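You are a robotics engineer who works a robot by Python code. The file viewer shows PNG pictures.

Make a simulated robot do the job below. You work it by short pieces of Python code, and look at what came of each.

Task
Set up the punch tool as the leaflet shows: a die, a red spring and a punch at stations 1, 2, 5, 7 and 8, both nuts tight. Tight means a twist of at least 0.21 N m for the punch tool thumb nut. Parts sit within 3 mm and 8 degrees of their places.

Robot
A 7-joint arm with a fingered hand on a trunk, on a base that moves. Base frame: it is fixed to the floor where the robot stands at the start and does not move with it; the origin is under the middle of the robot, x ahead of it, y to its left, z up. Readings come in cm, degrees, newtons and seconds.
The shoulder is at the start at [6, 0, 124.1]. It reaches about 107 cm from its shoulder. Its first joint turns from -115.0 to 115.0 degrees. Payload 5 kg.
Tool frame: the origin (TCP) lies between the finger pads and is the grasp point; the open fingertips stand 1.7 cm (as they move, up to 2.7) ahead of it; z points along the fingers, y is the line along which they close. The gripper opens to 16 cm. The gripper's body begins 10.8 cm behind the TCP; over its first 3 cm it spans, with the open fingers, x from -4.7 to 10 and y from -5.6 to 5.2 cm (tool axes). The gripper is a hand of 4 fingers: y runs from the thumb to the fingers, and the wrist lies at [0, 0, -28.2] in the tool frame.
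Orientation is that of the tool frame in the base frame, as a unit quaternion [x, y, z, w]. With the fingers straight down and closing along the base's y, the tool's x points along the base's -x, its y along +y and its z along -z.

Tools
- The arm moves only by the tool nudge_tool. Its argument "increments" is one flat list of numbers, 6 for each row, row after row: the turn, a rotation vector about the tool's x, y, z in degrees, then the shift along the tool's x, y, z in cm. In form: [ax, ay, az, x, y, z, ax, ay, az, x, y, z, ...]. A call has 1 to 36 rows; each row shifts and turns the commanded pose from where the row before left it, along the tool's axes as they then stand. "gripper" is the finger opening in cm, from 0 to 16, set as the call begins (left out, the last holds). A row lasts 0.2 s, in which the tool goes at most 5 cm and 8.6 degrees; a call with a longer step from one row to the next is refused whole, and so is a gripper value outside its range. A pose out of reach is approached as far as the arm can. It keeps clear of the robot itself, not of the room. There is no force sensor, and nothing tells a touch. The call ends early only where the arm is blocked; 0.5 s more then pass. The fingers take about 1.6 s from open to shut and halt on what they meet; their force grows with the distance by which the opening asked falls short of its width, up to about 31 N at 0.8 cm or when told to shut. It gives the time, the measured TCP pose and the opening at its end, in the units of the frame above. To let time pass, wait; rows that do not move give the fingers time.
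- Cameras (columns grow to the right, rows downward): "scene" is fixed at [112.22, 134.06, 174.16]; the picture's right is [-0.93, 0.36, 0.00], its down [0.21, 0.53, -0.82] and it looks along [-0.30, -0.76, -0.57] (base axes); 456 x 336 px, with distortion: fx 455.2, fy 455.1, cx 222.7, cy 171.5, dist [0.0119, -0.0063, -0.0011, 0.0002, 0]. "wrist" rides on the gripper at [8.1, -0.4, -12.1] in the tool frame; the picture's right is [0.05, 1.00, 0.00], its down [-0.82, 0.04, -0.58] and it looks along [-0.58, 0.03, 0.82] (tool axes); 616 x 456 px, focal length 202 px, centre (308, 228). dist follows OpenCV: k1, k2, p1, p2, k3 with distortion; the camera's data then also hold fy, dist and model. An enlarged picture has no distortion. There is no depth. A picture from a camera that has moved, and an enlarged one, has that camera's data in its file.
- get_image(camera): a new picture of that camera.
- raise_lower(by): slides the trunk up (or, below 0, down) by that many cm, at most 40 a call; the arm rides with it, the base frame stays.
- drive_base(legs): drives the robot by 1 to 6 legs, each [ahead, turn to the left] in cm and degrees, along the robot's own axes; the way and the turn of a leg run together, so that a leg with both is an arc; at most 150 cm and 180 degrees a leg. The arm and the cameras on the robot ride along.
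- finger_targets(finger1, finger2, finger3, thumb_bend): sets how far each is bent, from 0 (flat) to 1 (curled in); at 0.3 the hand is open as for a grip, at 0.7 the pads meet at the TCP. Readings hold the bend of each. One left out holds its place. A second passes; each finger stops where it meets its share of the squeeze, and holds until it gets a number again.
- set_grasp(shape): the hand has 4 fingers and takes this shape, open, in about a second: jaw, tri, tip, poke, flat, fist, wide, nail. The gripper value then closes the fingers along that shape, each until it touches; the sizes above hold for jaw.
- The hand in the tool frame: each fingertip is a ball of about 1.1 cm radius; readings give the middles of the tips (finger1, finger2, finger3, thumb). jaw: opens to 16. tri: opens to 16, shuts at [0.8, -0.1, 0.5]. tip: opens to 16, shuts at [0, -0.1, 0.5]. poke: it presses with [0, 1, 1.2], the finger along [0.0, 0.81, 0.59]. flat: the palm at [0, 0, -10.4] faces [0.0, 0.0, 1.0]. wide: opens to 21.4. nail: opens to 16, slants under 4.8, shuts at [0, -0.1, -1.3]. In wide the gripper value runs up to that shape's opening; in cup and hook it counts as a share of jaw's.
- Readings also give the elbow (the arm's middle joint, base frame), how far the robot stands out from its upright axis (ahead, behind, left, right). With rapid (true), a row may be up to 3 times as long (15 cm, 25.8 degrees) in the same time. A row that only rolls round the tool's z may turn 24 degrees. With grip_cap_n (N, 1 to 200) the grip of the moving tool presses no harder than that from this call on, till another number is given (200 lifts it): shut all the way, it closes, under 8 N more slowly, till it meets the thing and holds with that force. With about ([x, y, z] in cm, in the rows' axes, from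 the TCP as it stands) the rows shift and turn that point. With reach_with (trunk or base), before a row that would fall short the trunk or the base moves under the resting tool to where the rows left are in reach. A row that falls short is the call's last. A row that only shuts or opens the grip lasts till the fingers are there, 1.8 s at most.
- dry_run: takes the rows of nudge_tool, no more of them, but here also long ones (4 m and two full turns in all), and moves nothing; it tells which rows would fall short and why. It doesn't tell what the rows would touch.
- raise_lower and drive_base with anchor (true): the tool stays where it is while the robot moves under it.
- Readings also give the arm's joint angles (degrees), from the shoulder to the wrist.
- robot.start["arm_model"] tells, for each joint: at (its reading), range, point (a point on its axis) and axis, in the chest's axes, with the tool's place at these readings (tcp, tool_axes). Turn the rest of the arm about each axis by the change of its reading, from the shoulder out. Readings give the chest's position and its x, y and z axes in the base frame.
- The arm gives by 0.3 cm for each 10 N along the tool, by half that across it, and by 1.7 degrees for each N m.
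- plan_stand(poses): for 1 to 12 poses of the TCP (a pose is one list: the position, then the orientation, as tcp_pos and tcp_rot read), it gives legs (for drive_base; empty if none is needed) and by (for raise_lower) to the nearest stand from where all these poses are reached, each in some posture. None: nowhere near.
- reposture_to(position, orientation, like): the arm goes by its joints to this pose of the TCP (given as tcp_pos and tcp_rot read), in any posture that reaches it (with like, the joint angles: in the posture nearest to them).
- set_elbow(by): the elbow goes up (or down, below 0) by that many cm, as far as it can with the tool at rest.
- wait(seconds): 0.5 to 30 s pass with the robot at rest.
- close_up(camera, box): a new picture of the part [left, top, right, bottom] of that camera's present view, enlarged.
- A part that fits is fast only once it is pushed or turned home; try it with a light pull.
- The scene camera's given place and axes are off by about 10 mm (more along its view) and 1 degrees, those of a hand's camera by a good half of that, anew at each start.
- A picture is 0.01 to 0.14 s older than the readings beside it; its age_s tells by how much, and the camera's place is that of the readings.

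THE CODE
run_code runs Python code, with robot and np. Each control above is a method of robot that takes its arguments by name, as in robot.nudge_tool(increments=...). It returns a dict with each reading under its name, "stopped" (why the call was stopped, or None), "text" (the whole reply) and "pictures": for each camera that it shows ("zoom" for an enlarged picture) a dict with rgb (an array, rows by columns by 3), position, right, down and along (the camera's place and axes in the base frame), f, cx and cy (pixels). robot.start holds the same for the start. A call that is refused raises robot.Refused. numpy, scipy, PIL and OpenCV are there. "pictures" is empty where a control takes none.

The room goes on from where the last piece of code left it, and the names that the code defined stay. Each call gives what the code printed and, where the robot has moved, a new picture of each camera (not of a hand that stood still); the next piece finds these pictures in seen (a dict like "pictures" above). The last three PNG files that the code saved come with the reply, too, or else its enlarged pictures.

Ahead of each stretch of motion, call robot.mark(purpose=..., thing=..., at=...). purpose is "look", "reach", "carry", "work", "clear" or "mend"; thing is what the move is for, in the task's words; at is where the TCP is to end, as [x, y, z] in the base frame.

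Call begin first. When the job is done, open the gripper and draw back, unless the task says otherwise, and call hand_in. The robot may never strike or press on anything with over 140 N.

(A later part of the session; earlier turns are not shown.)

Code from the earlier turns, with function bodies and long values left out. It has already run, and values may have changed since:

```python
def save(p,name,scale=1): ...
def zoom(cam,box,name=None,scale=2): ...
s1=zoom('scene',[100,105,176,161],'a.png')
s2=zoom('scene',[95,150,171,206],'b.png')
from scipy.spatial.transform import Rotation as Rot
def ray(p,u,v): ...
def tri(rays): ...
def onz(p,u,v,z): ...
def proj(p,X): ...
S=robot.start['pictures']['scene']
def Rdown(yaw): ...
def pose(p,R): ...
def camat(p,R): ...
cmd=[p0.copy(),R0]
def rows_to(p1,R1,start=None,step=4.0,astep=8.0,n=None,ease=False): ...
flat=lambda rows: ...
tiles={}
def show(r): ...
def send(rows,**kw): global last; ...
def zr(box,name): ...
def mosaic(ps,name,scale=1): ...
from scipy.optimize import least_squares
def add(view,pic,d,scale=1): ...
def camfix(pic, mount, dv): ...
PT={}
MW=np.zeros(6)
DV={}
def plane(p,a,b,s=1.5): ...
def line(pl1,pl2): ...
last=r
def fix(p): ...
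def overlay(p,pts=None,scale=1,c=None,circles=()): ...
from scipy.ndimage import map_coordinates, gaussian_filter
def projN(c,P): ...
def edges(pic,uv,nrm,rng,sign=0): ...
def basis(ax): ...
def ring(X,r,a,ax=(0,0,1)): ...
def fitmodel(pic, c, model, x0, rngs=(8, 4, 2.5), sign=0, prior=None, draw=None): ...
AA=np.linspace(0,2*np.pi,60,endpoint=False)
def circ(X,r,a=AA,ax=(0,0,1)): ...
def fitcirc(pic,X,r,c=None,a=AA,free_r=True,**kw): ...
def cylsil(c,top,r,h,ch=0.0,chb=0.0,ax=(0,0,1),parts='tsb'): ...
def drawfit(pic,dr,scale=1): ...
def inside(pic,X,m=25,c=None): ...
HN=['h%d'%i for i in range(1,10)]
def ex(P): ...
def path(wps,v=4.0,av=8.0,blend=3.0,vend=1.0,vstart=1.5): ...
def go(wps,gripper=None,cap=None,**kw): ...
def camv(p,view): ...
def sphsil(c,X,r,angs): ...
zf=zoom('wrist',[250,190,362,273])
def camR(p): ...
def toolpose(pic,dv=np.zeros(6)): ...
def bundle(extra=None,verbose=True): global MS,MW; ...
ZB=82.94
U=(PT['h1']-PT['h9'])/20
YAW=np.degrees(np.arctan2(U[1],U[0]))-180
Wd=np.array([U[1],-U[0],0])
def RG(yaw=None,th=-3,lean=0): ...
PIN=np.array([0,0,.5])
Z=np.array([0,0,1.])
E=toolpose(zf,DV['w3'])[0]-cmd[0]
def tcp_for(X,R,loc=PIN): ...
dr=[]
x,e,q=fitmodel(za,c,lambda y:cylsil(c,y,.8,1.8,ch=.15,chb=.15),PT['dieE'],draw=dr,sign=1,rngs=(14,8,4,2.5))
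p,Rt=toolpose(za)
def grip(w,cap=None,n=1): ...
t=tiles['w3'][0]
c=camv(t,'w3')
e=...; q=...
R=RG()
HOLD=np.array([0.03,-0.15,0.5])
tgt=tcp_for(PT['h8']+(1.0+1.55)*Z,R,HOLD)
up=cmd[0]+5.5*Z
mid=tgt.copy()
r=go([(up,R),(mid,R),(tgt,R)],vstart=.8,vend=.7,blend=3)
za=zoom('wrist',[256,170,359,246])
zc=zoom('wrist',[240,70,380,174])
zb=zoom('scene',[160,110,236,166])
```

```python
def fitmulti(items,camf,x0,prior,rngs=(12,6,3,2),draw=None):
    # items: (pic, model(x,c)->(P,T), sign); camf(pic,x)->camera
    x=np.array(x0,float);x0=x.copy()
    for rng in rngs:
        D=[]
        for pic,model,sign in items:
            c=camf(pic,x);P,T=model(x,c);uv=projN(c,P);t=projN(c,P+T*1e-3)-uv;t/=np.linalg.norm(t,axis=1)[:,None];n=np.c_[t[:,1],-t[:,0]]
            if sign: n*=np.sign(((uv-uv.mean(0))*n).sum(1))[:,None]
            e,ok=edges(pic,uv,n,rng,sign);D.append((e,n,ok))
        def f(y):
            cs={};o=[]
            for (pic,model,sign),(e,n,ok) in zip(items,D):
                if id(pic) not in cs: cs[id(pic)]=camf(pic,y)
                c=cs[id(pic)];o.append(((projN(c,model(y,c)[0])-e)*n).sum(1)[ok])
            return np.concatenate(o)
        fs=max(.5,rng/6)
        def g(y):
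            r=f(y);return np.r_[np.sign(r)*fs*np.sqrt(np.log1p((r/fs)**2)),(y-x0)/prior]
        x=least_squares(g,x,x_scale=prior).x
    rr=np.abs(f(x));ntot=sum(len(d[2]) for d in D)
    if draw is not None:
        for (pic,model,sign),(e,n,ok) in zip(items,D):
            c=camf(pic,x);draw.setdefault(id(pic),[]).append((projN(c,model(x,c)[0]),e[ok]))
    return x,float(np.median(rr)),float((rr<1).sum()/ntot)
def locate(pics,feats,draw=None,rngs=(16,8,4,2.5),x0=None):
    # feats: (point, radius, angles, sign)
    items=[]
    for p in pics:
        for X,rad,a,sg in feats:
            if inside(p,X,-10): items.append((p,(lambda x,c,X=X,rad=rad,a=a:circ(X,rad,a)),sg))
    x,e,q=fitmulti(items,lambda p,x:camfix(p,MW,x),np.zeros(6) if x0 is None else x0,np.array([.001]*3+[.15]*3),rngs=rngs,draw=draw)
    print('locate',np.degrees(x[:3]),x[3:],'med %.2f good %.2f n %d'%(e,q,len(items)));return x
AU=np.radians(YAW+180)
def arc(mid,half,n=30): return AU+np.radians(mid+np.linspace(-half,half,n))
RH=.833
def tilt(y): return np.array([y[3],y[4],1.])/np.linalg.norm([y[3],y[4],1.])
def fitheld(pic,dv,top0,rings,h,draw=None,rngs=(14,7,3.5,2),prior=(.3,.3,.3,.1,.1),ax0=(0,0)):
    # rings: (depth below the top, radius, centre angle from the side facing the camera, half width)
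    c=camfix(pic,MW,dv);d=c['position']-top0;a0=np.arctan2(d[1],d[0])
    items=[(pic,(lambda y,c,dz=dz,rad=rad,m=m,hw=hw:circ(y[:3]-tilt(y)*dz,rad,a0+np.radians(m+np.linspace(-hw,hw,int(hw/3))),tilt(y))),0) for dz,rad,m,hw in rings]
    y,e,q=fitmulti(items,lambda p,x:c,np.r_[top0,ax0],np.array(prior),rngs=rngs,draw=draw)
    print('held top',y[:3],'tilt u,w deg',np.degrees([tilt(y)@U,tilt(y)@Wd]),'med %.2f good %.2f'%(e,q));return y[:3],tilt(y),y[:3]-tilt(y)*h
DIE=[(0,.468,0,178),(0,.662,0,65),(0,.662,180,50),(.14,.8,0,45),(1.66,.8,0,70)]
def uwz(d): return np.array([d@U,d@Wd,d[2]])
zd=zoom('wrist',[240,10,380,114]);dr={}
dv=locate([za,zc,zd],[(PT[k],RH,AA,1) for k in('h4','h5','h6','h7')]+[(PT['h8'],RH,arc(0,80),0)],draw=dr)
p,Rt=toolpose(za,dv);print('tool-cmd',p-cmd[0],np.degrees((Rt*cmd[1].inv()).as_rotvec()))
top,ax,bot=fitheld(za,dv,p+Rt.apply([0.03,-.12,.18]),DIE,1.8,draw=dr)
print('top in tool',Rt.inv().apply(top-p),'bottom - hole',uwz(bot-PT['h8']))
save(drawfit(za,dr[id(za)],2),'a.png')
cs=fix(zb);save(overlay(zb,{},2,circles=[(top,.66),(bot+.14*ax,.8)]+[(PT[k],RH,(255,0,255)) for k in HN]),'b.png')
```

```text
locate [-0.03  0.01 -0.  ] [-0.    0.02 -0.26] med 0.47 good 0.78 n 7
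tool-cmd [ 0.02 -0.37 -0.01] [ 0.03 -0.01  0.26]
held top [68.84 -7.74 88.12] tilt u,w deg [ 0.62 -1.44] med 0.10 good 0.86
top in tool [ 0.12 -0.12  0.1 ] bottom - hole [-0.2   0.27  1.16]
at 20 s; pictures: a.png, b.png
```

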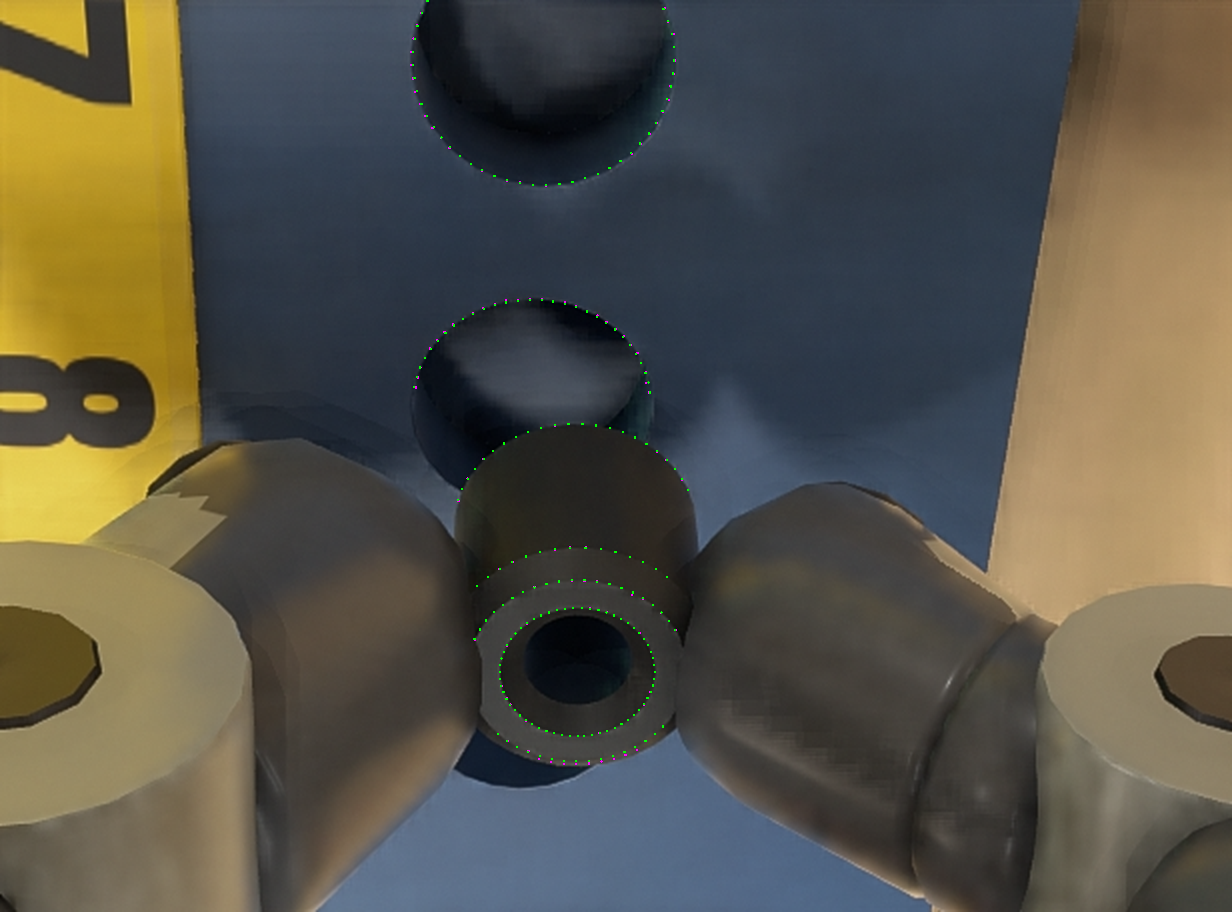

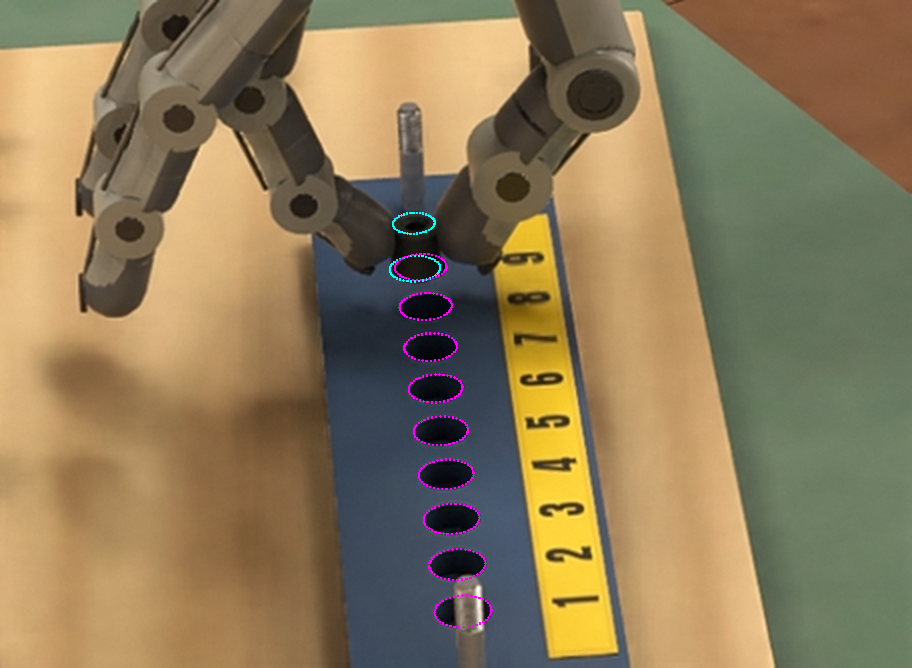

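```python
def locate(pics,feats,draw=None,rngs=(16,8,4,2.5),x0=None,pr=.003):
    items=[]
    for p in pics:
        for X,rad,a,sg in feats:
            if inside(p,X,-10): items.append((p,(lambda x,c,X=X,rad=rad,a=a:circ(X,rad,a)),sg))
    x,e,q=fitmulti(items,lambda p,x:camfix(p,MW,x),np.zeros(6) if x0 is None else x0,np.array([pr]*3+[.2]*3),rngs=rngs,draw=draw)
    print('locate',np.degrees(x[:3]),x[3:],'med %.2f good %.2f n %d'%(e,q,len(items)));return x
dr={}
dv=locate([za,zc,zd],[(PT[k],RH,AA,0) for k in('h4','h5','h6','h7')]+[(PT['h8'],RH,arc(0,80),0)],draw=dr)
np.set_printoptions(precision=3)
for pic in(za,zc,zd):
    for k in('h4','h5','h6','h7'):
        if inside(pic,PT[k],10):
            X,rr,e,q=fitcirc(pic,PT[k],RH,c=camfix(pic,MW,dv),rngs=(4,2.5));print(k,uwz(X-PT[k]),'%.4f %.2f %.2f'%(rr,e,q))
p,Rt=toolpose(za,dv);print('tool-cmd',p-cmd[0],np.degrees((Rt*cmd[1].inv()).as_rotvec()))
top,ax,bot=fitheld(za,dv,p+Rt.apply([0.1,-.12,.12]),DIE,1.8,draw=dr)
print('top in tool',Rt.inv().apply(top-p),'bottom - hole',uwz(bot-PT['h8']))
for q in(za,zc,zd): print(q['position'],q['right'],q['f'],q['cx'],q['cy'])
save(drawfit(zd,dr[id(zd)],2),'a.png')
```

```text
locate [-0.16  0.07 -0.01] [ 0.01  0.06 -0.27] med 0.44 good 0.78 n 7
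h7 [ 0.006 -0.002  0.   ] 0.8424 0.17 0.65
h5 [0. 0. 0.] 0.8387 0.20 1.00
h6 [ 0.007 -0.003  0.   ] 0.8406 0.13 1.00
h4 [-0.005 -0.001  0.   ] 0.8370 0.16 1.00
h5 [-0. -0.  0.] 0.8390 0.17 0.98
tool-cmd [ 0.021 -0.362  0.005] [-0.106  0.049  0.253]
held top [68.844 -7.728 88.127] tilt u,w deg [ 0.771 -1.424] med 0.10 good 0.86
top in tool [ 0.117 -0.123  0.094] bottom - hole [-0.192  0.267  1.173]
[ 69.94   0.17 100.56] [ 0.978 -0.204  0.053] 1209.9 311.0 347.6
[ 69.94   0.17 100.56] [ 0.978 -0.204  0.053] 887.0 299.2 692.8
[ 69.94   0.17 100.56] [ 0.978 -0.204  0.053] 887.0 299.2 955.8
at 20 s; pictures: a.png
```

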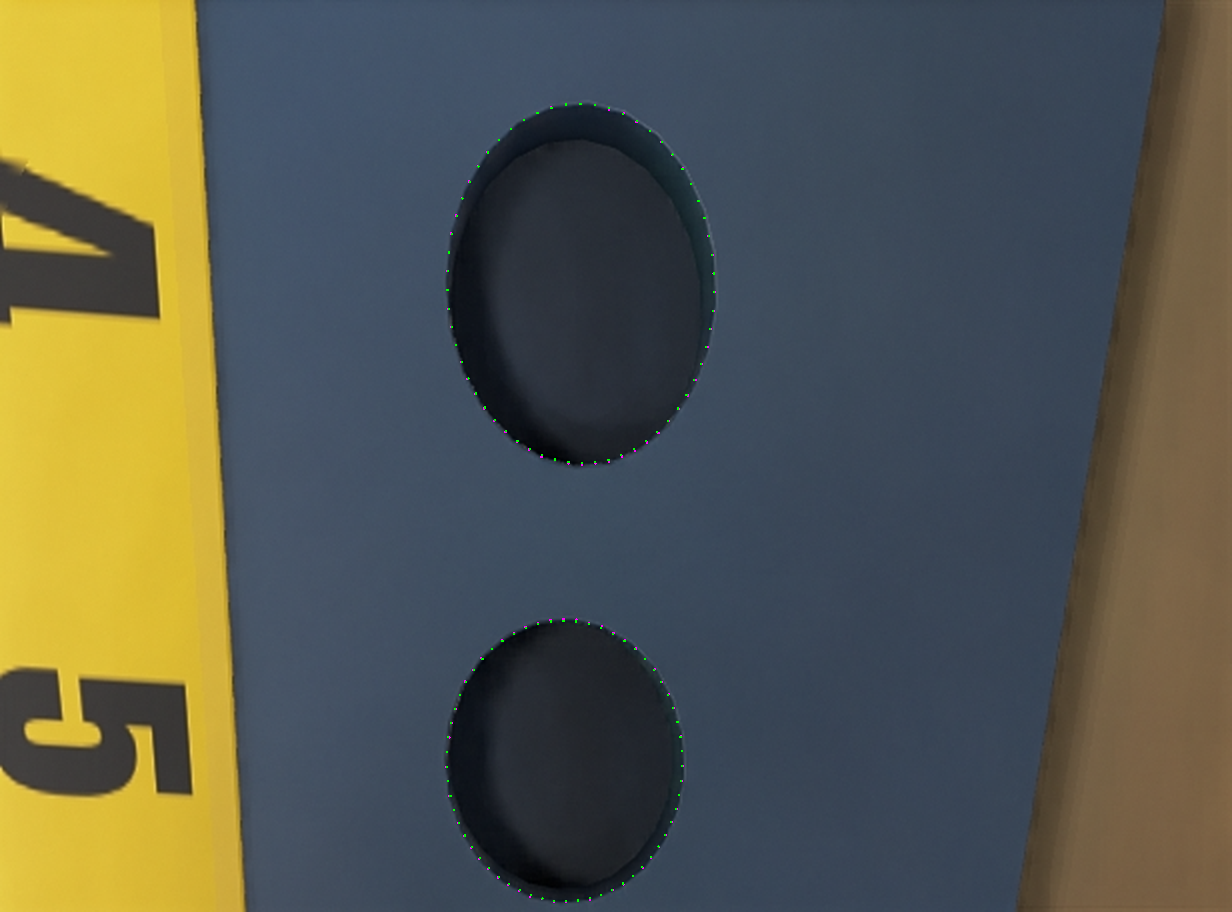

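```python
RH=.843
def holefeats(st,filled):
    F=[]
    for i in range(1,10):
        if i in filled or i>st: continue
        if i<st: F.append((PT['h%d'%i],RH,AA,0))
    return F
def meas_die(st,filled,guess=(0.11,-.12,.1),pic=True):
    global za,zb,top,ax,bot,dv
    za=zoom('wrist',[256,170,359,246]);zc=zoom('wrist',[240,85,380,189]);zd=zoom('wrist',[240,5,380,109]);dr={}
    dv=locate([za,zc,zd],holefeats(st,filled),draw=dr,rngs=(20,10,5,2.5))
    p,Rt=toolpose(za,dv);print('tool-cmd',p-cmd[0],np.degrees((Rt*cmd[1].inv()).as_rotvec()))
    top,ax,bot=fitheld(za,dv,p+Rt.apply(guess),DIE,1.8,draw=dr)
    d=bot-PT['h%d'%st];print('top in tool',Rt.inv().apply(top-p),'bottom - hole (u,w,z)',uwz(d))
    if pic:
        save(drawfit(za,dr[id(za)],1.5),'a.png')
        u,v=proj(fix(S),PT['h%d'%st]);zb=zoom('scene',[u-38,v-32,u+38,v+24]);save(zb,'b.png',2)
    return d
d=bot-PT['h8']
go([(cmd[0]-[d[0],d[1],.4],R),(cmd[0]-d+.3*Z,R)],vstart=.5,vend=.4,v=.6)
d=meas_die(8,[])
```

```text
t 21.0 stopped None tcp [68.73, -7.35, 87.3] cmd [68.699 -7.254 87.35 ] drot [-0.093  0.087 -0.279] w 1.28 J [-7.1, 38.9, -1.6, 123.5, -3.6, 17.0, 14.3]
locate [ 0.08  -0.072  0.028] [ 0.066 -0.097 -0.074] med 0.24 good 0.84 n 6
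tool-cmd [-0.039 -0.24  -0.08 ] [ 0.102 -0.082  0.261]
held top [68.577 -7.35  87.17 ] tilt u,w deg [ 0.44  -1.459] med 0.09 good 0.90
top in tool [ 0.117 -0.122  0.094] bottom - hole (u,w,z) [ 0.114 -0.088  0.216]
at 21 s; pictures: scene, wrist, a.png, b.png
```

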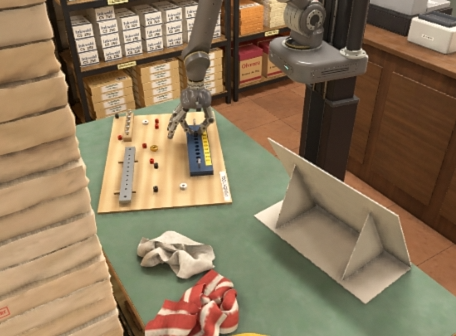

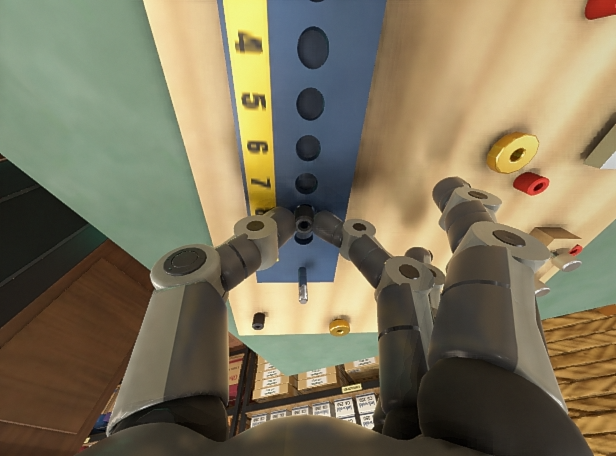

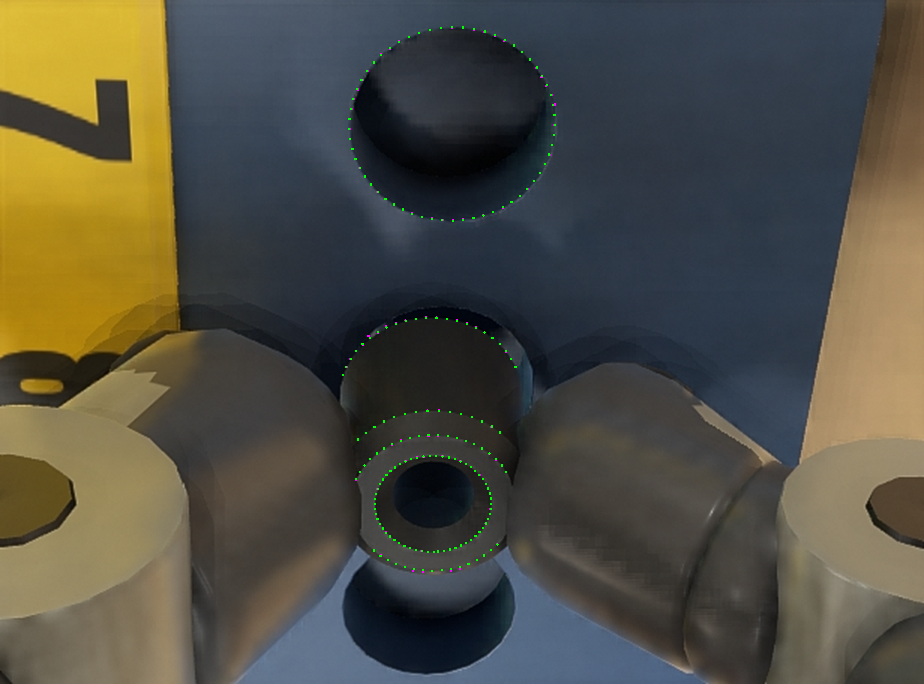

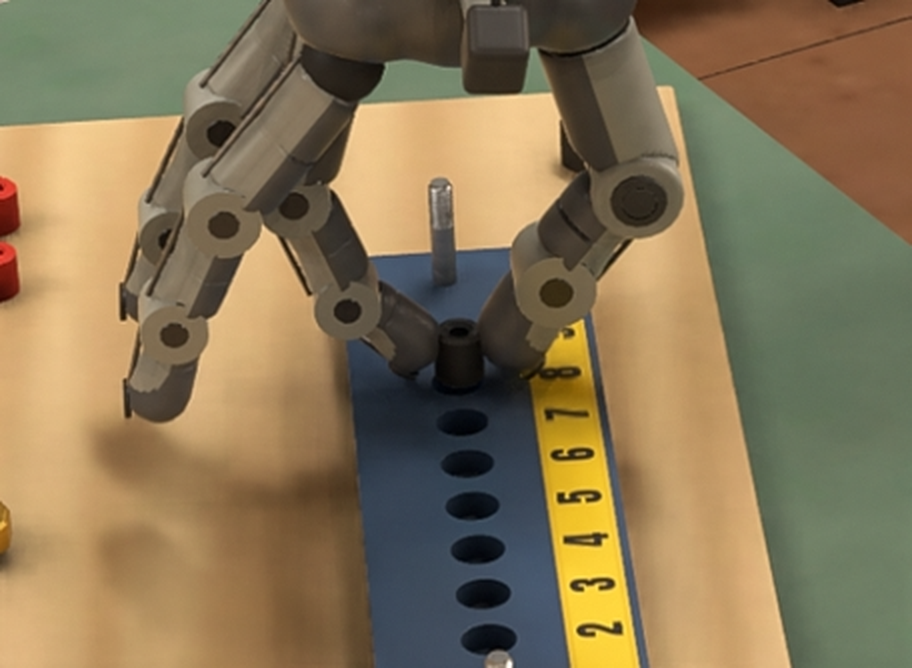

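```python
go([(cmd[0]-[.8*d[0],.8*d[1],.05],R),(cmd[0]-[.8*d[0],.8*d[1],d[2]+.2],R)],vstart=.2,vend=.2,v=.25,blend=.05)
d=meas_die(8,[])
```

```text
t 21.7 stopped None tcp [68.72, -7.38, 87.11] cmd [68.743 -7.36  86.934] drot [ 0.156  0.134 -0.187] w 1.29 J [-6.9, 39.5, -1.6, 123.1, -3.6, 17.0, 14.2]
locate [ 0.075 -0.055  0.053] [ 0.046 -0.094 -0.052] med 0.22 good 0.82 n 6
tool-cmd [-0.057 -0.215  0.086] [ 0.127 -0.     0.284]
held top [68.633 -7.338 87.07 ] tilt u,w deg [-0.914 -2.468] med 0.28 good 0.89
top in tool [ 0.216 -0.109 -0.056] bottom - hole (u,w,z) [ 0.182 -0.005  0.117]
at 22 s; pictures: scene, wrist, a.png, b.png
```

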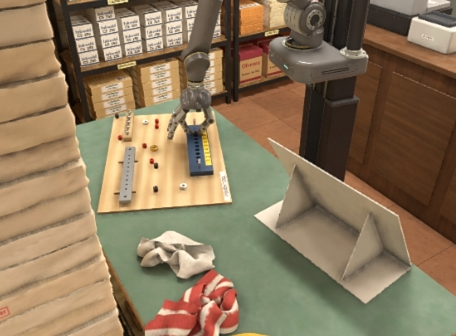

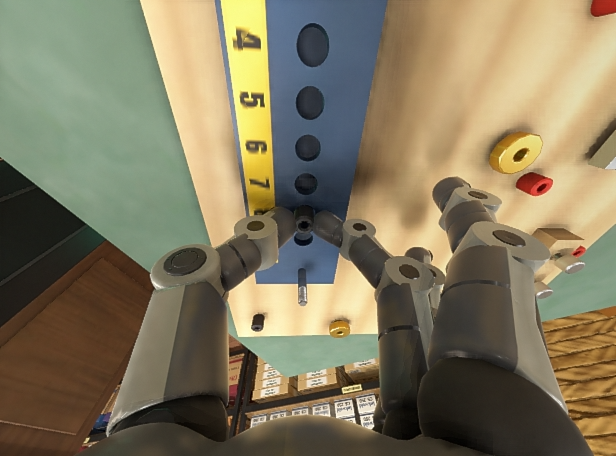

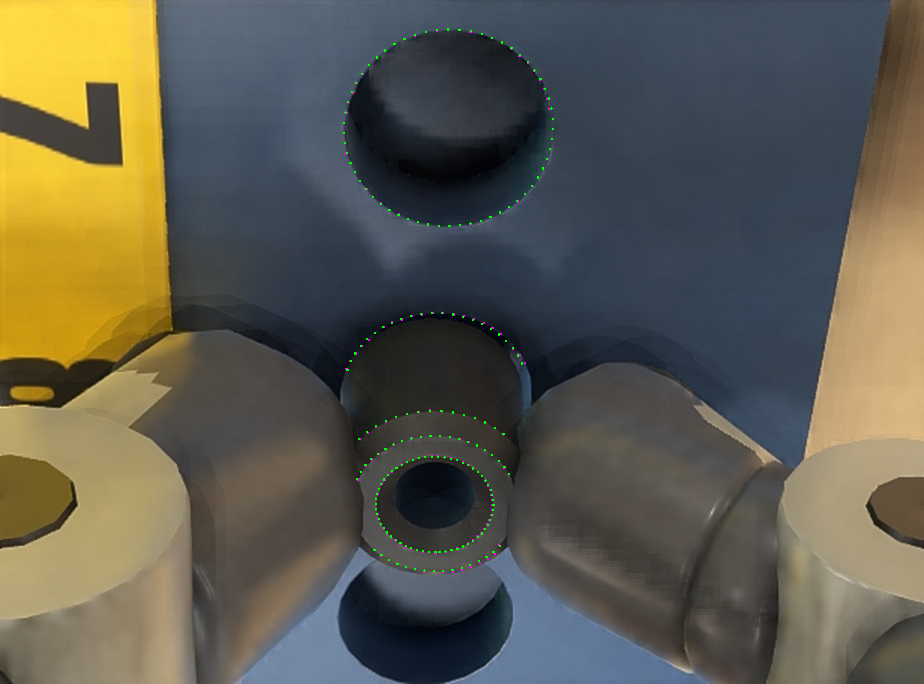

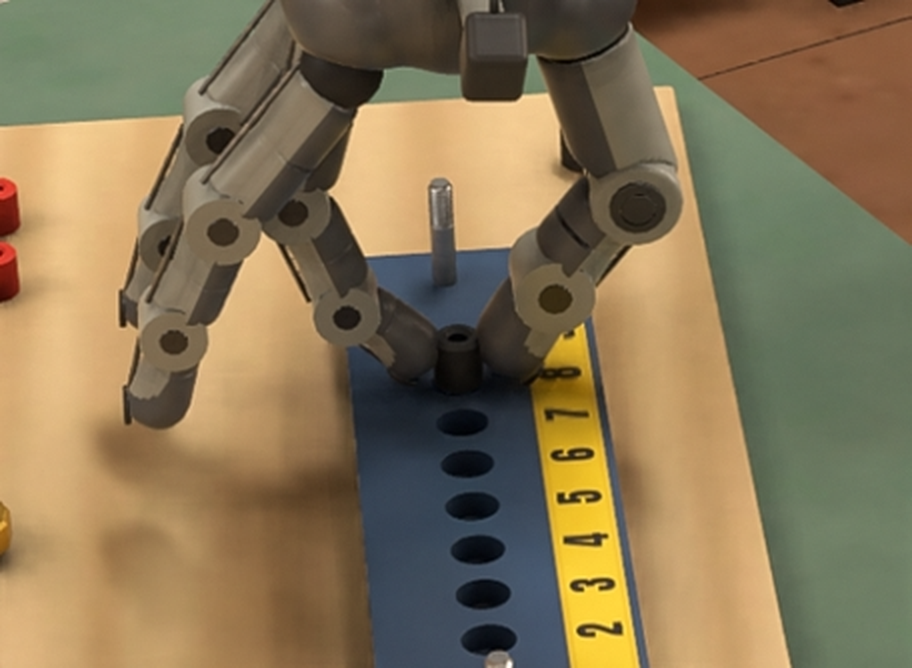

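```python
t=tiles['w3'][2];c=camv(t,'w3');dr=[]
for k in('sp5','sp4'):
    X=PT[k];x,e,q=fitmodel(t,c,lambda y:cylsil(c,[y[0],y[1],X[2]],y[2],y[3],ch=.0,chb=.0),[X[0],X[1],.8,1.6],draw=dr,sign=1,rngs=(5,3,2));print(k,x,e,q)
t=tiles['w2'][3];c=camv(t,'w2');X=PT['spcB']
x,e,q=fitmodel(t,c,lambda y:cylsil(c,[y[0],y[1],X[2]],y[2],y[3]),[X[0],X[1],1.2,1.3],rngs=(5,3,2));print('spcB',x,e,q)
za=zoom('wrist',[280,195,332,233]);im=np.array(za['rgb']).astype(float);save({'rgb':np.clip((im/255)**.6*300,0,255)},'a.png',2)
u,v=proj(fix(S),PT['h8']);zb=zoom('scene',[u-14,v-12,u+14,v+8]);im=np.array(zb['rgb']).astype(float);save({'rgb':np.clip((im/255)**.6*300,0,255)},'b.png',2)
zb=zoom('scene',[142,178,170,198]);im=np.array(zb['rgb']).astype(float);save({'rgb':np.clip((im/255)**.6*260,0,255)},'c.png',2)
print(last['fingertips'])
```

```text
sp5 [87.949  1.063  0.791  1.436] 0.2083433212859809 1.0
sp4 [ 87.91  -10.07    0.788   1.478] 0.304330622804604 1.0
spcB [81.977 19.452  1.19   1.099] 0.14186790869617716 0.9558823529411765
[[2.96, 9.41, 0.39], [0.02, 1.48, 0.62], [-3.0, 9.46, 0.48], [0.01, -1.82, 0.27]]
at 22 s; pictures: a.png, b.png, c.png
```

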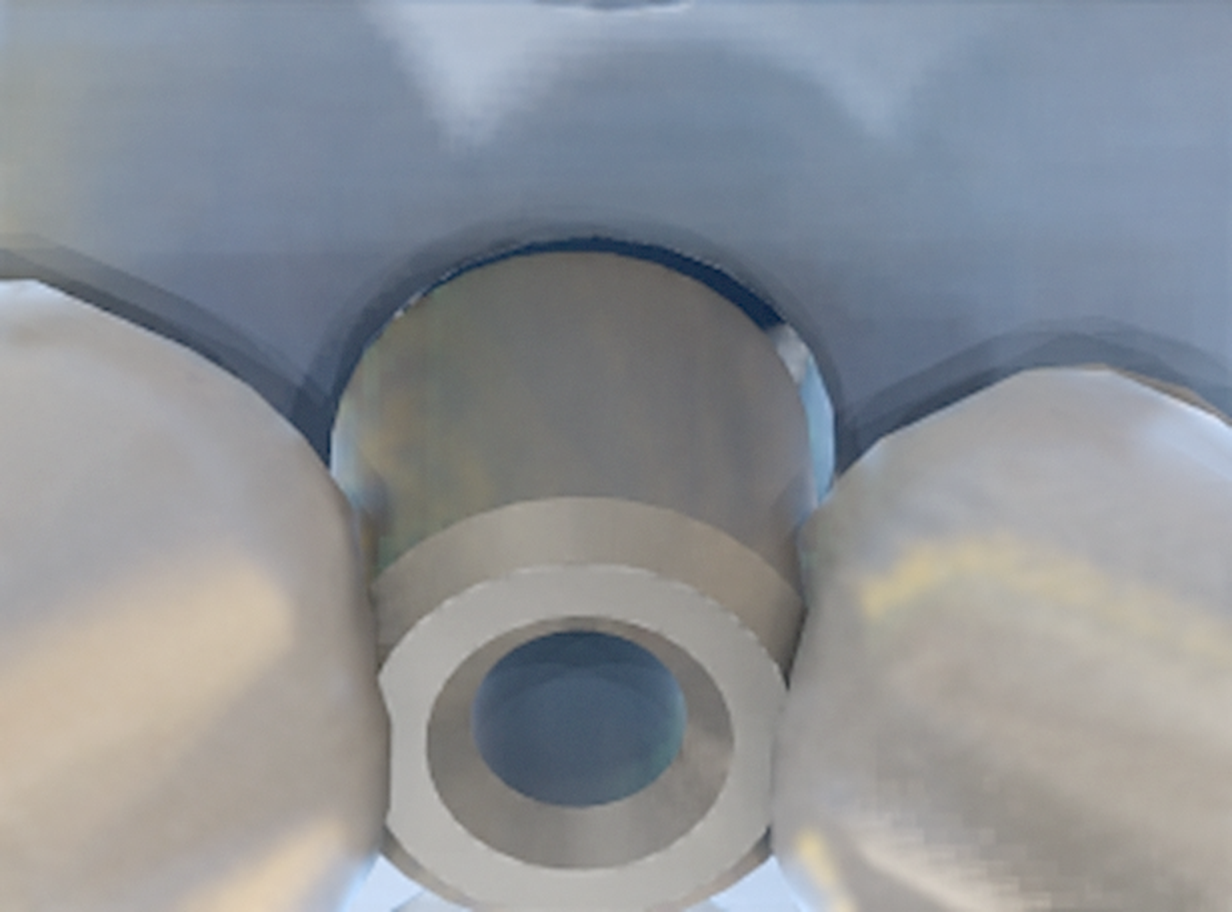

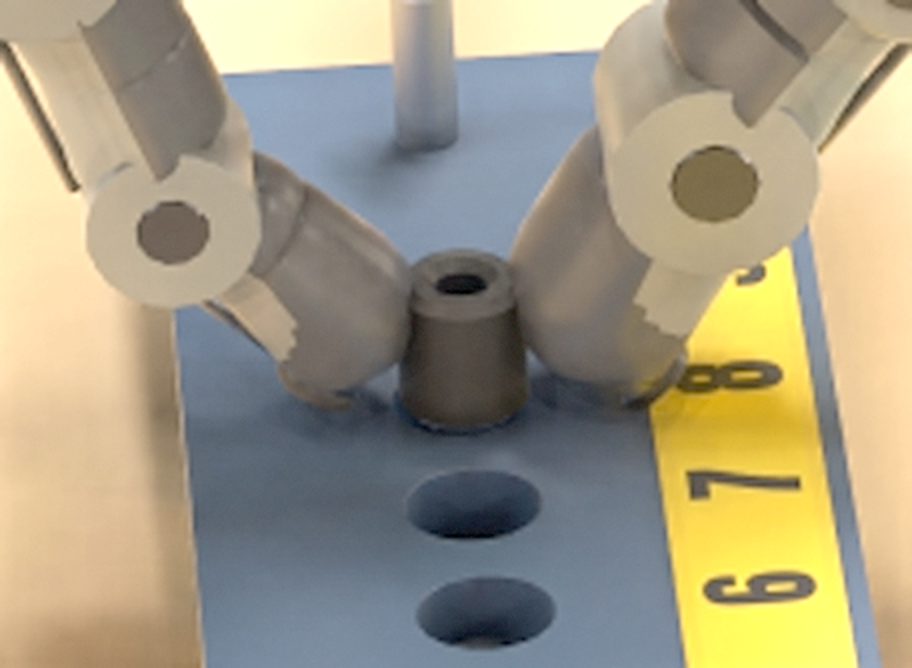

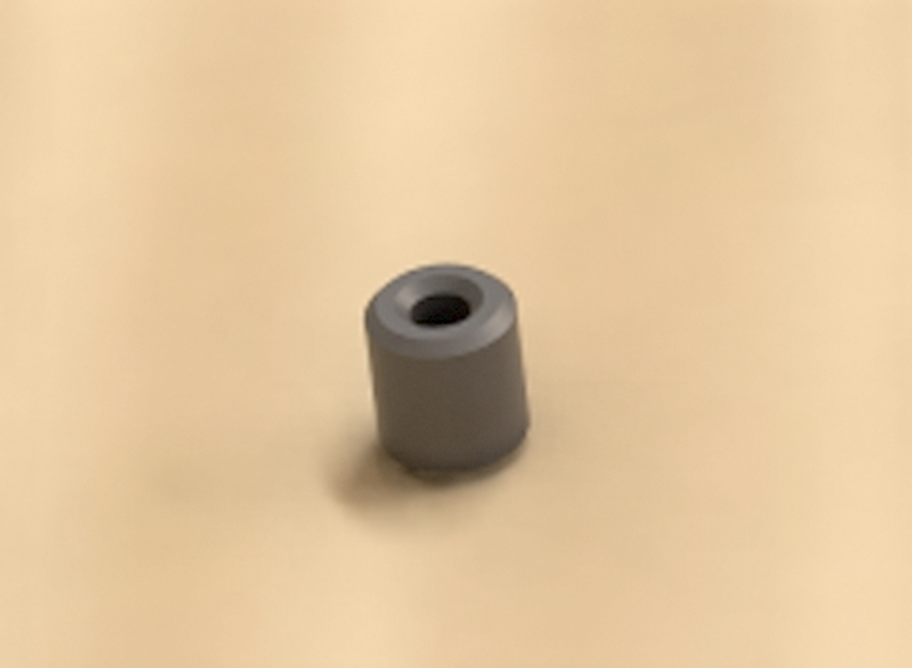

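```python
robot.mark(purpose='clear',thing='die',at=list(cmd[0]))
r=grip(2.8)
def bright(p,name,scale=2,g=.65):
    im=np.array(p['rgb']).astype(float);save({'rgb':np.clip((im/255)**g*270,0,255)},name,scale)
def peek(X,w=20,wb=[256,170,359,246]):
    global za,zb
    za=zoom('wrist',wb);bright(za,'a.png',1.5)
    u,v=proj(fix(S),X);zb=zoom('scene',[u-w,v-.85*w,u+w,v+.62*w]);bright(zb,'b.png',1.6)
peek(PT['h8'])
```

```text
t 23.2 stopped None tcp [68.89, -7.36, 87.07] cmd [68.743 -7.36  86.934] drot [ 0.016  0.32  -0.343] w 3.18 J [-6.9, 39.5, -1.5, 122.9, -3.6, 17.1, 14.1]
[[2.95, 12.37, -1.41], [-0.01, 2.41, 0.61], [-2.99, 12.39, -1.36], [0.0, -2.78, 0.31]] [0.02, 0.63, 0.02, 0.61]
at 23 s; pictures: scene, wrist, a.png, b.png
```

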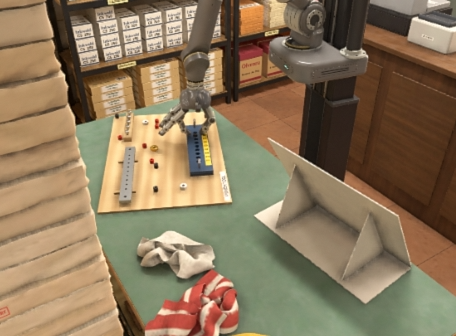

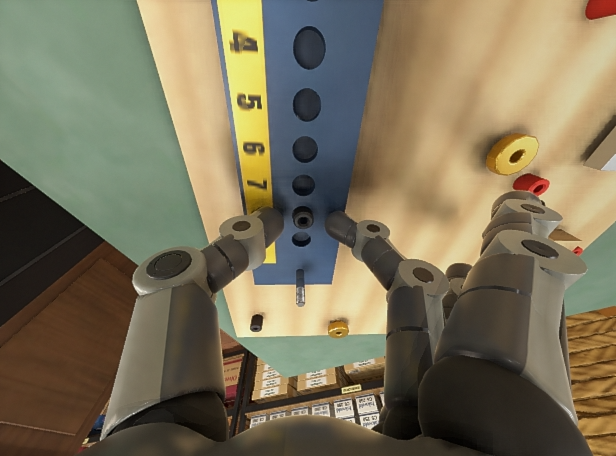

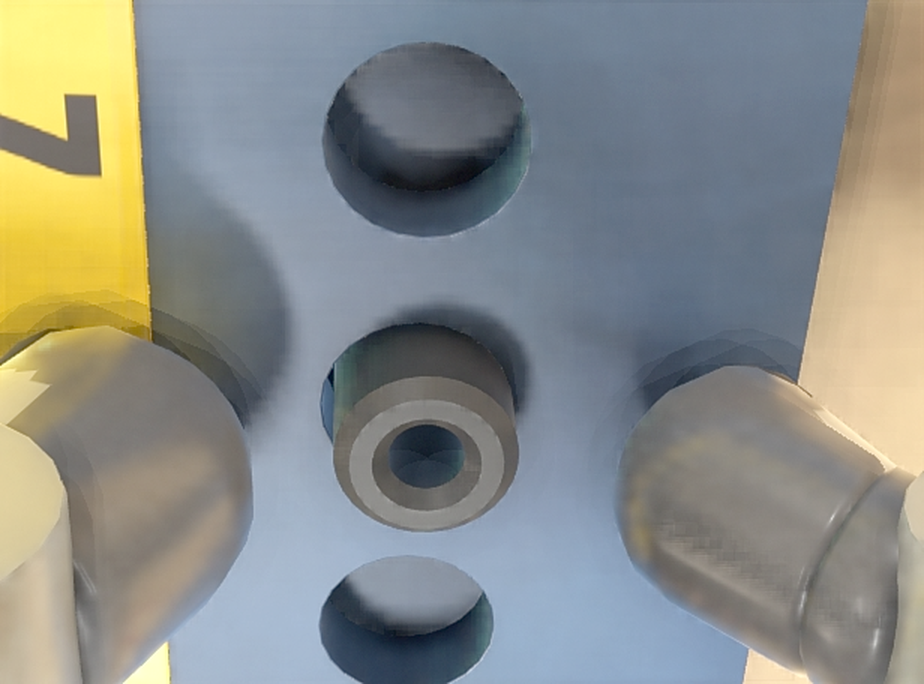

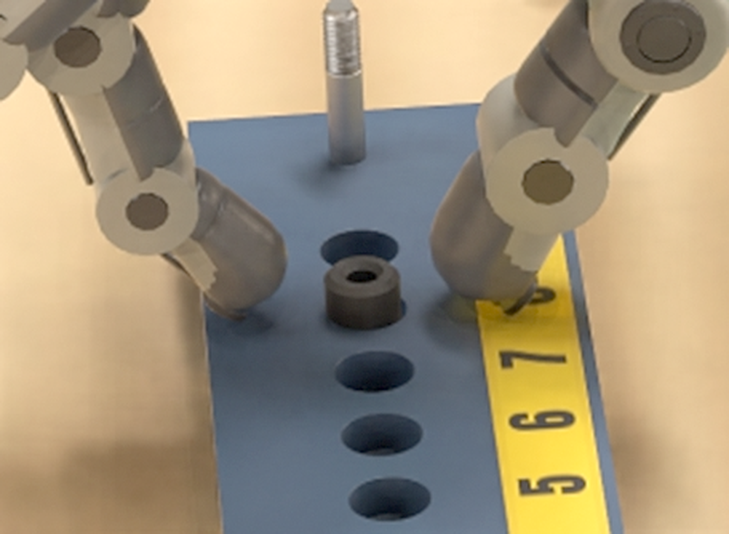

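```python
DIE0=[(0,.468,0,178),(0,.662,0,178),(.14,.8,0,70)]
def check_die(st,filled):
    global za,dv
    za=zoom('wrist',[256,170,359,246]);zc=zoom('wrist',[240,85,380,189]);zd=zoom('wrist',[240,5,380,109]);dr={}
    dv=locate([za,zc,zd],holefeats(st,filled),draw=dr,rngs=(20,10,5,2.5))
    top,ax,bot=fitheld(za,dv,PT['h%d'%st]+[0.0,0,1.0],DIE0,1.8,draw=dr)
    print('top - hole',uwz(top-PT['h%d'%st]));save(drawfit(za,dr[id(za)],1.5),'a.png');return zc
zc=check_die(8,[])
c=camfix(za,MW,dv)
print(fitmodel(za,c,lambda y:circ(PT['h7']-y[0]*Z,RH,arc(180,60)),[.8],rngs=(10,5,3)))
```

```text
locate [ 0.069 -0.027 -0.11 ] [-0.068 -0.1   -0.112] med 0.22 good 0.83 n 6
held top [68.729 -7.584 86.03 ] tilt u,w deg [-0.008  0.032] med 0.09 good 0.93
top - hole [-0.059  0.074  0.875]
(array([0.884]), 0.34240765057013367, 0.43333333333333335)
at 23 s; pictures: a.png
```

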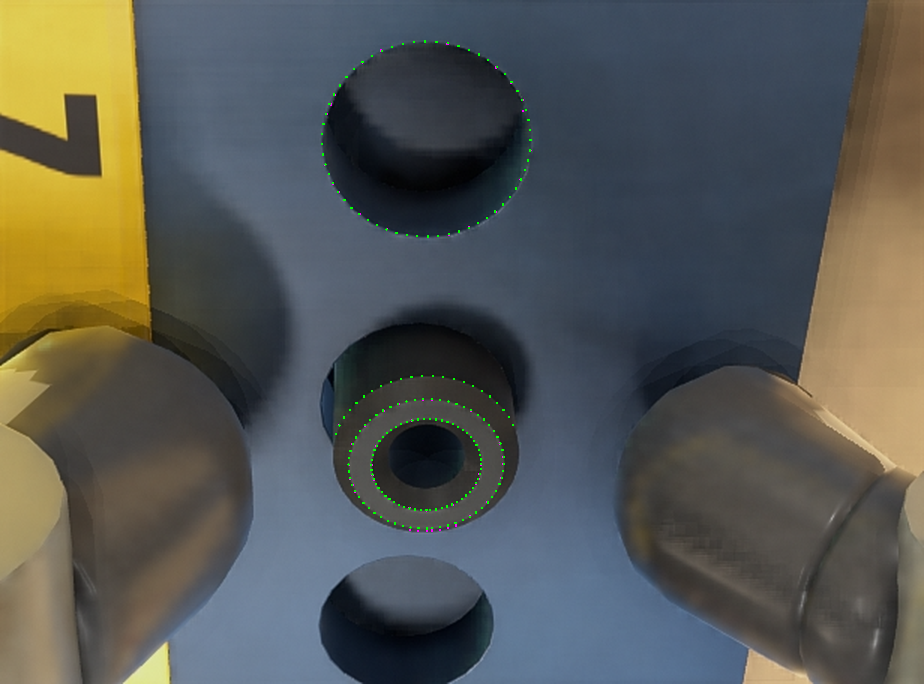

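```python
ZB=82.96;H5=PT['h5'].copy()
def B(X): d=np.array(X)-H5;return np.array([d@U,d@Wd,X[2]])
def BX(u,w,z): return np.array([*(H5+u*U+w*Wd)[:2],z])
CYL={k:[PT[k].copy(),r] for ks,r in((['dieA','dieB','dieC','dieD'],.8),(['sp%d'%i for i in range(1,6)],.8),(['spcA','spcB'],1.2),(['nutA','nutB'],1.5),(['p%d'%i for i in range(1,6)],.8),(['studL','studR'],.4)) for k in ks}
CYL['d8']=[PT['h8']+.9*Z,.8]
print({k:B(v[0]).round(1).tolist() for k,v in CYL.items()},B(PT['blueNR']),B(PT['blueFR']),B(PT['gL']),B(PT['gR']))
for u,v in((279,388),(373,381),(316,93),(402,89)): print('rack',B(onz(fix(s1),u/2,v/2,84.96)))
for u,v in((304,498),(421,491)): print('strip',B(onz(fix(s1),u/2,v/2,85.02)))
for u,v in((289,602),(428,593)): print('strip',B(onz(fix(s2),u/2,v/2,85.02)))
BOX={'blue':(-16,16,-5,3,85.16),'strip':(-3.4,28.7,22.7,25.9,85.02),'rack':(-30,-10,24.3,27.3,84.96)}
def handsph(w,idle=True):
    h=w/2;S_=[]
    def seg(a,b,ra,rb,n=4): S_.extend([(np.array(a)+(np.array(b)-a)*t,ra+(rb-ra)*t) for t in np.linspace(0,1,n)])
    seg([0,h+1.06,.62],[0,h+3.3,-1.25],1.08,1.3);seg([0,h+3.3,-1.25],[0,h*.6+5.6,-5.2],1.3,1.4)
    seg([0,-h-1.24,.37],[0,-h-2.3,-1.8],1.3,1.55);seg([0,-h-2.3,-1.8],[0,-h*.6-5.1,-5.4],1.55,1.8)
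    for x in(-3,3):
        seg([x,12.45,-1.5],[x,10.3,-3.6],1.1,1.3,2)
        if idle: seg([x,11.3,-.5],[x,9.4,.45],1.1,1.1,3);seg([x,9.4,.45],[x,8.7,-2.4],1.1,1.3,3)
    return S_
def clearance(p,R,w,skip=(),idle=True,sph=None):
    best=(9,None)
    for loc,r in (sph or handsph(w,idle)):
        X=p+R.apply(loc);b=B(X)
        for k,(T,rad) in CYL.items():
            if k in skip: continue
            d=np.hypot(max(0,np.hypot(*(X-T)[:2])-rad),max(0,X[2]-T[2]))-r
            if d<best[0]: best=(round(float(d),2),k)
        for k,(u0,u1,w0,w1,zt) in BOX.items():
            if k in skip: continue
            d=np.linalg.norm([max(0,u0-b[0],b[0]-u1),max(0,w0-b[1],b[1]-w1),max(0,b[2]-zt)])-r
            if d<best[0]: best=(round(float(d),2),k)
    return best
def scan(k,w=2.8,topz=.38,th=-2,yaws=range(-100,101,10),idle=True,lean=0):
    o=[]
    for dy in yaws:
        R=RG(YAW+dy,th,lean);p=PT[k]-R.apply([0,-.1,topz]);o.append('%d:%.1f%s'%(dy,*[(a,b or '') for a,b in [clearance(p,R,w,(k,),idle)]][0]))
    print(k,' '.join(o))
for k in('dieA','dieB','dieC','dieD'): scan(k)
```

```text
{'dieA': [-25.4, -5.5, 84.7], 'dieB': [-29.7, 31.3, 84.7], 'dieC': [9.0, 14.8, 84.7], 'dieD': [22.5, 14.9, 84.7], 'sp1': [-23.5, 14.8, 84.5], 'sp2': [-19.0, 14.8, 84.5], 'sp3': [-12.3, 28.9, 84.5], 'sp4': [-5.0, 19.2, 84.5], 'sp5': [5.8, 16.4, 84.5], 'spcA': [-23.1, 19.4, 84.2], 'spcB': [22.0, 5.9, 84.2], 'nutA': [-27.5, 5.8, 84.5], 'nutB': [-2.5, 15.7, 84.5], 'p1': [-27.9, 25.8, 86.8], 'p2': [-24.0, 25.8, 86.8], 'p3': [-20.0, 25.8, 86.8], 'p4': [-16.0, 25.8, 86.8], 'p5': [-12.0, 25.8, 86.8], 'studL': [14.0, -0.0, 88.8], 'studR': [-14.0, -0.0, 88.8], 'd8': [-7.5, -0.0, 86.1]} [-15.93   -4.555  85.157] [-15.941   3.336  85.156] [26.636 24.343 85.02 ] [-1.37  24.311 85.019]
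rack [-10.039  27.29   84.96 ]
rack [-10.081  24.332  84.96 ]
rack [-30.079  27.329  84.96 ]
rack [-29.973  24.359  84.96 ]
strip [-3.167 26.071 85.02 ]
strip [-3.104 22.498 85.02 ]
strip [28.407 26.059 85.02 ]
strip [28.489 22.466 85.02 ]
dieA -100:4.1blue -90:4.1blue -80:4.2blue -70:4.6blue -60:3.6nutA -50:1.9nutA -40:0.3nutA -30:-0.6nutA -20:-0.3nutA -10:0.8nutA 0:-0.3nutA 10:-0.6nutA 20:0.3nutA 30:0.3blue 40:-0.6blue 50:-1.1studR 60:-1.1blue 70:-1.0blue 80:-1.0studR 90:-1.1blue 100:-1.1blue
dieB -100:3.1rack -90:2.6rack -80:2.1rack -70:1.6rack -60:1.1rack -50:0.7rack -40:0.3p1 -30:-0.1p1 -20:-0.3p1 -10:-0.3p1 0:-0.2rack 10:-0.2rack 20:0.1rack 30:0.5rack 40:1.0rack 50:1.5rack 60:2.0rack 70:2.5rack 80:1.6rack 90:-0.1rack 100:-1.1p3
dieC -100:-0.6nutB -90:-0.2sp5 -80:-0.5sp5 -70:-0.8sp5 -60:-0.8sp5 -50:-1.1strip -40:-1.1strip -30:-1.1strip -20:-1.1strip -10:-1.1strip 0:-1.1strip 10:-1.1strip 20:-1.1strip 30:-1.1strip 40:-1.1strip 50:-1.1strip 60:-0.6strip 70:0.4strip 80:0.1sp5 90:-0.4sp5 100:-0.7sp5
dieD -100:0.7dieC -90:2.0dieC -80:0.7dieC -70:0.4strip -60:-0.6strip -50:-1.1strip -40:-1.1strip -30:-1.1strip -20:-1.1strip -10:-1.1strip 0:-1.1strip 10:-1.1strip 20:-1.1strip 30:-1.1strip 40:-1.1strip 50:-1.1strip 60:-0.4strip 70:1.3strip 80:3.0strip 90:4.6strip 100:5.8strip
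at 23 s; pictures: none, as the robot has not moved
```

```python
BOX={'blue':(-16,16,-4.6,3.4,85.16),'strip':(-3.2,28.5,22.5,26.1,85.02),'rack':(-30,-10,24.3,27.3,84.96)}
E=np.array([-.03,-.2,-.04])
def tcp_for(X,R,loc): return np.array(X)-R.apply(loc)-E
def see_part(k,rings,h,zsig=.06):
    # the part as it stands, in the tool frame, from one enlarged wrist picture
    global za
    w0=robot.get_image(camera='wrist')['pictures']['wrist'];u,v=proj(fix(w0),PT[k])
    za=zoom('wrist',[u-51.5,v-42,u+51.5,v+34]);dr={}
    c=fix(za);d=c['position']-PT[k];a0=np.arctan2(d[1],d[0])
    items=[(za,(lambda y,c,dz=dz,rad=rad,m=m,hw=hw:circ(y[:3]-Z*dz,rad,a0+np.radians(m+np.linspace(-hw,hw,int(hw/3))))),0) for dz,rad,m,hw in rings]
    y0=coarse(items,c,PT[k])
    y,e,q=fitmulti(items,lambda p,x:c,y0,np.array([.5,.5,zsig]),rngs=(5,3,2),draw=dr)
    p,Rt=toolpose(za);loc=Rt.inv().apply(y-p);print(k,'seen-known',uwz(y-PT[k]),'in tool',loc,'med %.2f good %.2f'%(e,q),'tool-cmd',p-cmd[0])
    save(drawfit(za,dr[id(za)],1.5),'a.png');return loc
def coarse(items,c,y0,rad=40):
    pic=items[0][0];g=[gaussian_filter(np.array(pic['rgb'][:,:,i],float),1.2) for i in range(3)]
    gx=[np.gradient(a,axis=1) for a in g];gy=[np.gradient(a,axis=0) for a in g]
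    P=np.vstack([m(y0,c)[0] for _,m,_ in items]);T=np.vstack([m(y0,c)[1] for _,m,_ in items]);uv=projN(c,P);t=projN(c,P+T*1e-3)-uv;t/=np.linalg.norm(t,axis=1)[:,None]
    du,dv_=np.meshgrid(np.arange(-rad,rad+1,1.5),np.arange(-rad,rad+1,1.5));du=du.ravel();dv_=dv_.ravel()
    H,Wi=g[0].shape;I=np.clip(np.round(uv[None,:,1]+dv_[:,None]).astype(int),0,H-1);J=np.clip(np.round(uv[None,:,0]+du[:,None]).astype(int),0,Wi-1)
    m=np.sqrt(sum((a[I,J]*t[:,1]-b[I,J]*t[:,0])**2 for a,b in zip(gx,gy)));k=np.argmax(np.minimum(m,6).mean(1))
    u,v=proj(c,y0[:3]);y=np.array(y0,float);y[:3]=onz(c,u+du[k],v+dv_[k],y0[2]);return y
DIES=[(0,.468,0,178),(0,.662,0,178),(.14,.8,0,70),(.14,.8,180,70),(1.66,.8,0,70)]
def approach(k,R,loc,via,w,thing,h=1.2,**kw):
    tgt=tcp_for(PT[k],R,loc);robot.mark(purpose='reach',thing=thing,at=list(tgt))
    return go(via+[(tgt+(h+3)*Z,R),(tgt+h*Z,R)],gripper=w,**kw)
def settle_on(loc_seen,loc_want,R):
    d=cmd[1].apply(np.array(loc_seen)-loc_want);t=cmd[0]+d
    return go([(np.r_[t[:2],cmd[0][2]+.4*d[2]],R),(t,R)],v=.8,vstart=.6,vend=.5,blend=.3)
GD=np.array([0.02,-.1,.38])
Rp=RG(YAW-10,-2);t=tcp_for(PT['dieA'],Rp,GD)
r=approach('dieA',Rp,GD,[(cmd[0]+5.3*Z,cmd[1]),(np.r_[t[:2]+[1,2],91.8],Rp)],3.0,'die')
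loc=see_part('dieA',DIES,1.8)
```

```text
t 25.5 stopped None tcp [58.8, -22.98, 86.56] cmd [ 58.812 -23.237  86.358] drot [-0.004 -0.05  -0.235] w 3.01 J [18.1, 36.2, -0.7, 135.1, -0.8, 7.7, 1.7]
dieA seen-known [ 0.164 -0.024  0.139] in tool [-0.25  -0.026  1.767] med 0.16 good 0.67 tool-cmd [-0.008  0.265  0.283]
at 26 s; pictures: scene, wrist, a.png
```

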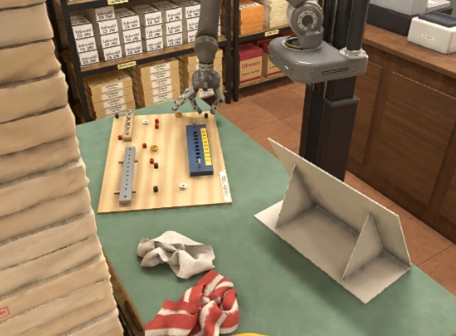

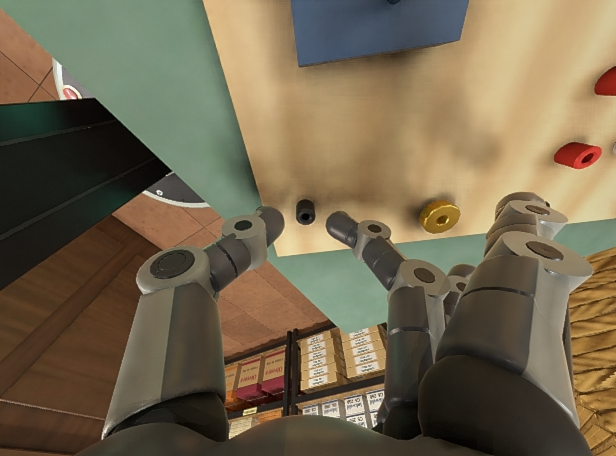

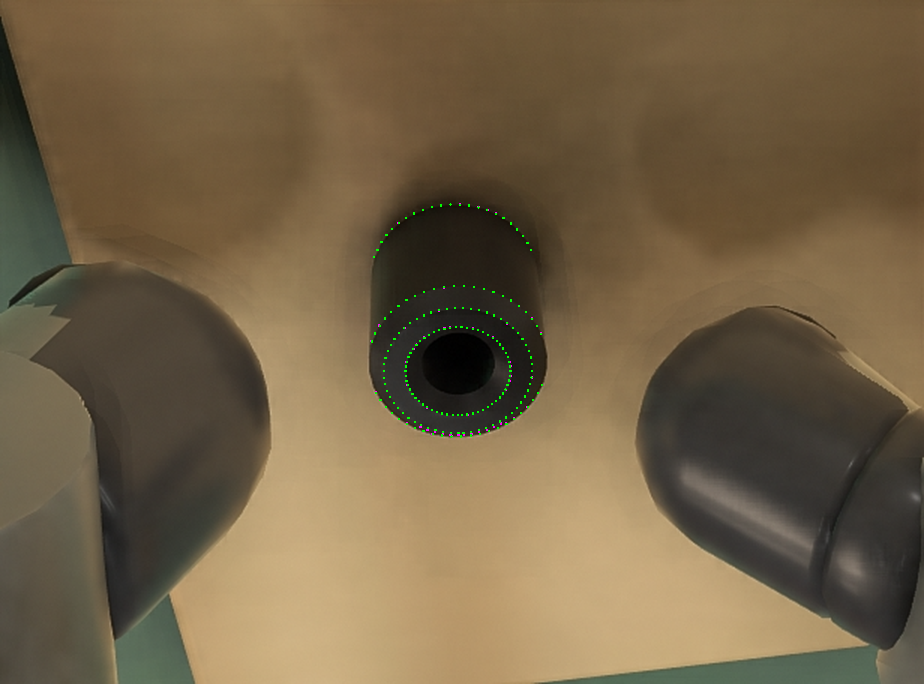

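```python
r=settle_on(loc,GD,Rp)
loc=see_part('dieA',DIES,1.8)
```

```text
t 26.3 stopped None tcp [58.88, -23.28, 85.04] cmd [ 58.809 -23.533  84.974] drot [-0.004 -0.05  -0.235] w 3.01 J [18.6, 38.9, -0.6, 134.3, -0.4, 5.5, 2.0]
dieA seen-known [ 0.207  0.093 -0.067] in tool [ 0.019 -0.034  0.317] med 0.18 good 0.54 tool-cmd [0.059 0.301 0.011]
at 26 s; pictures: scene, wrist, a.png
```

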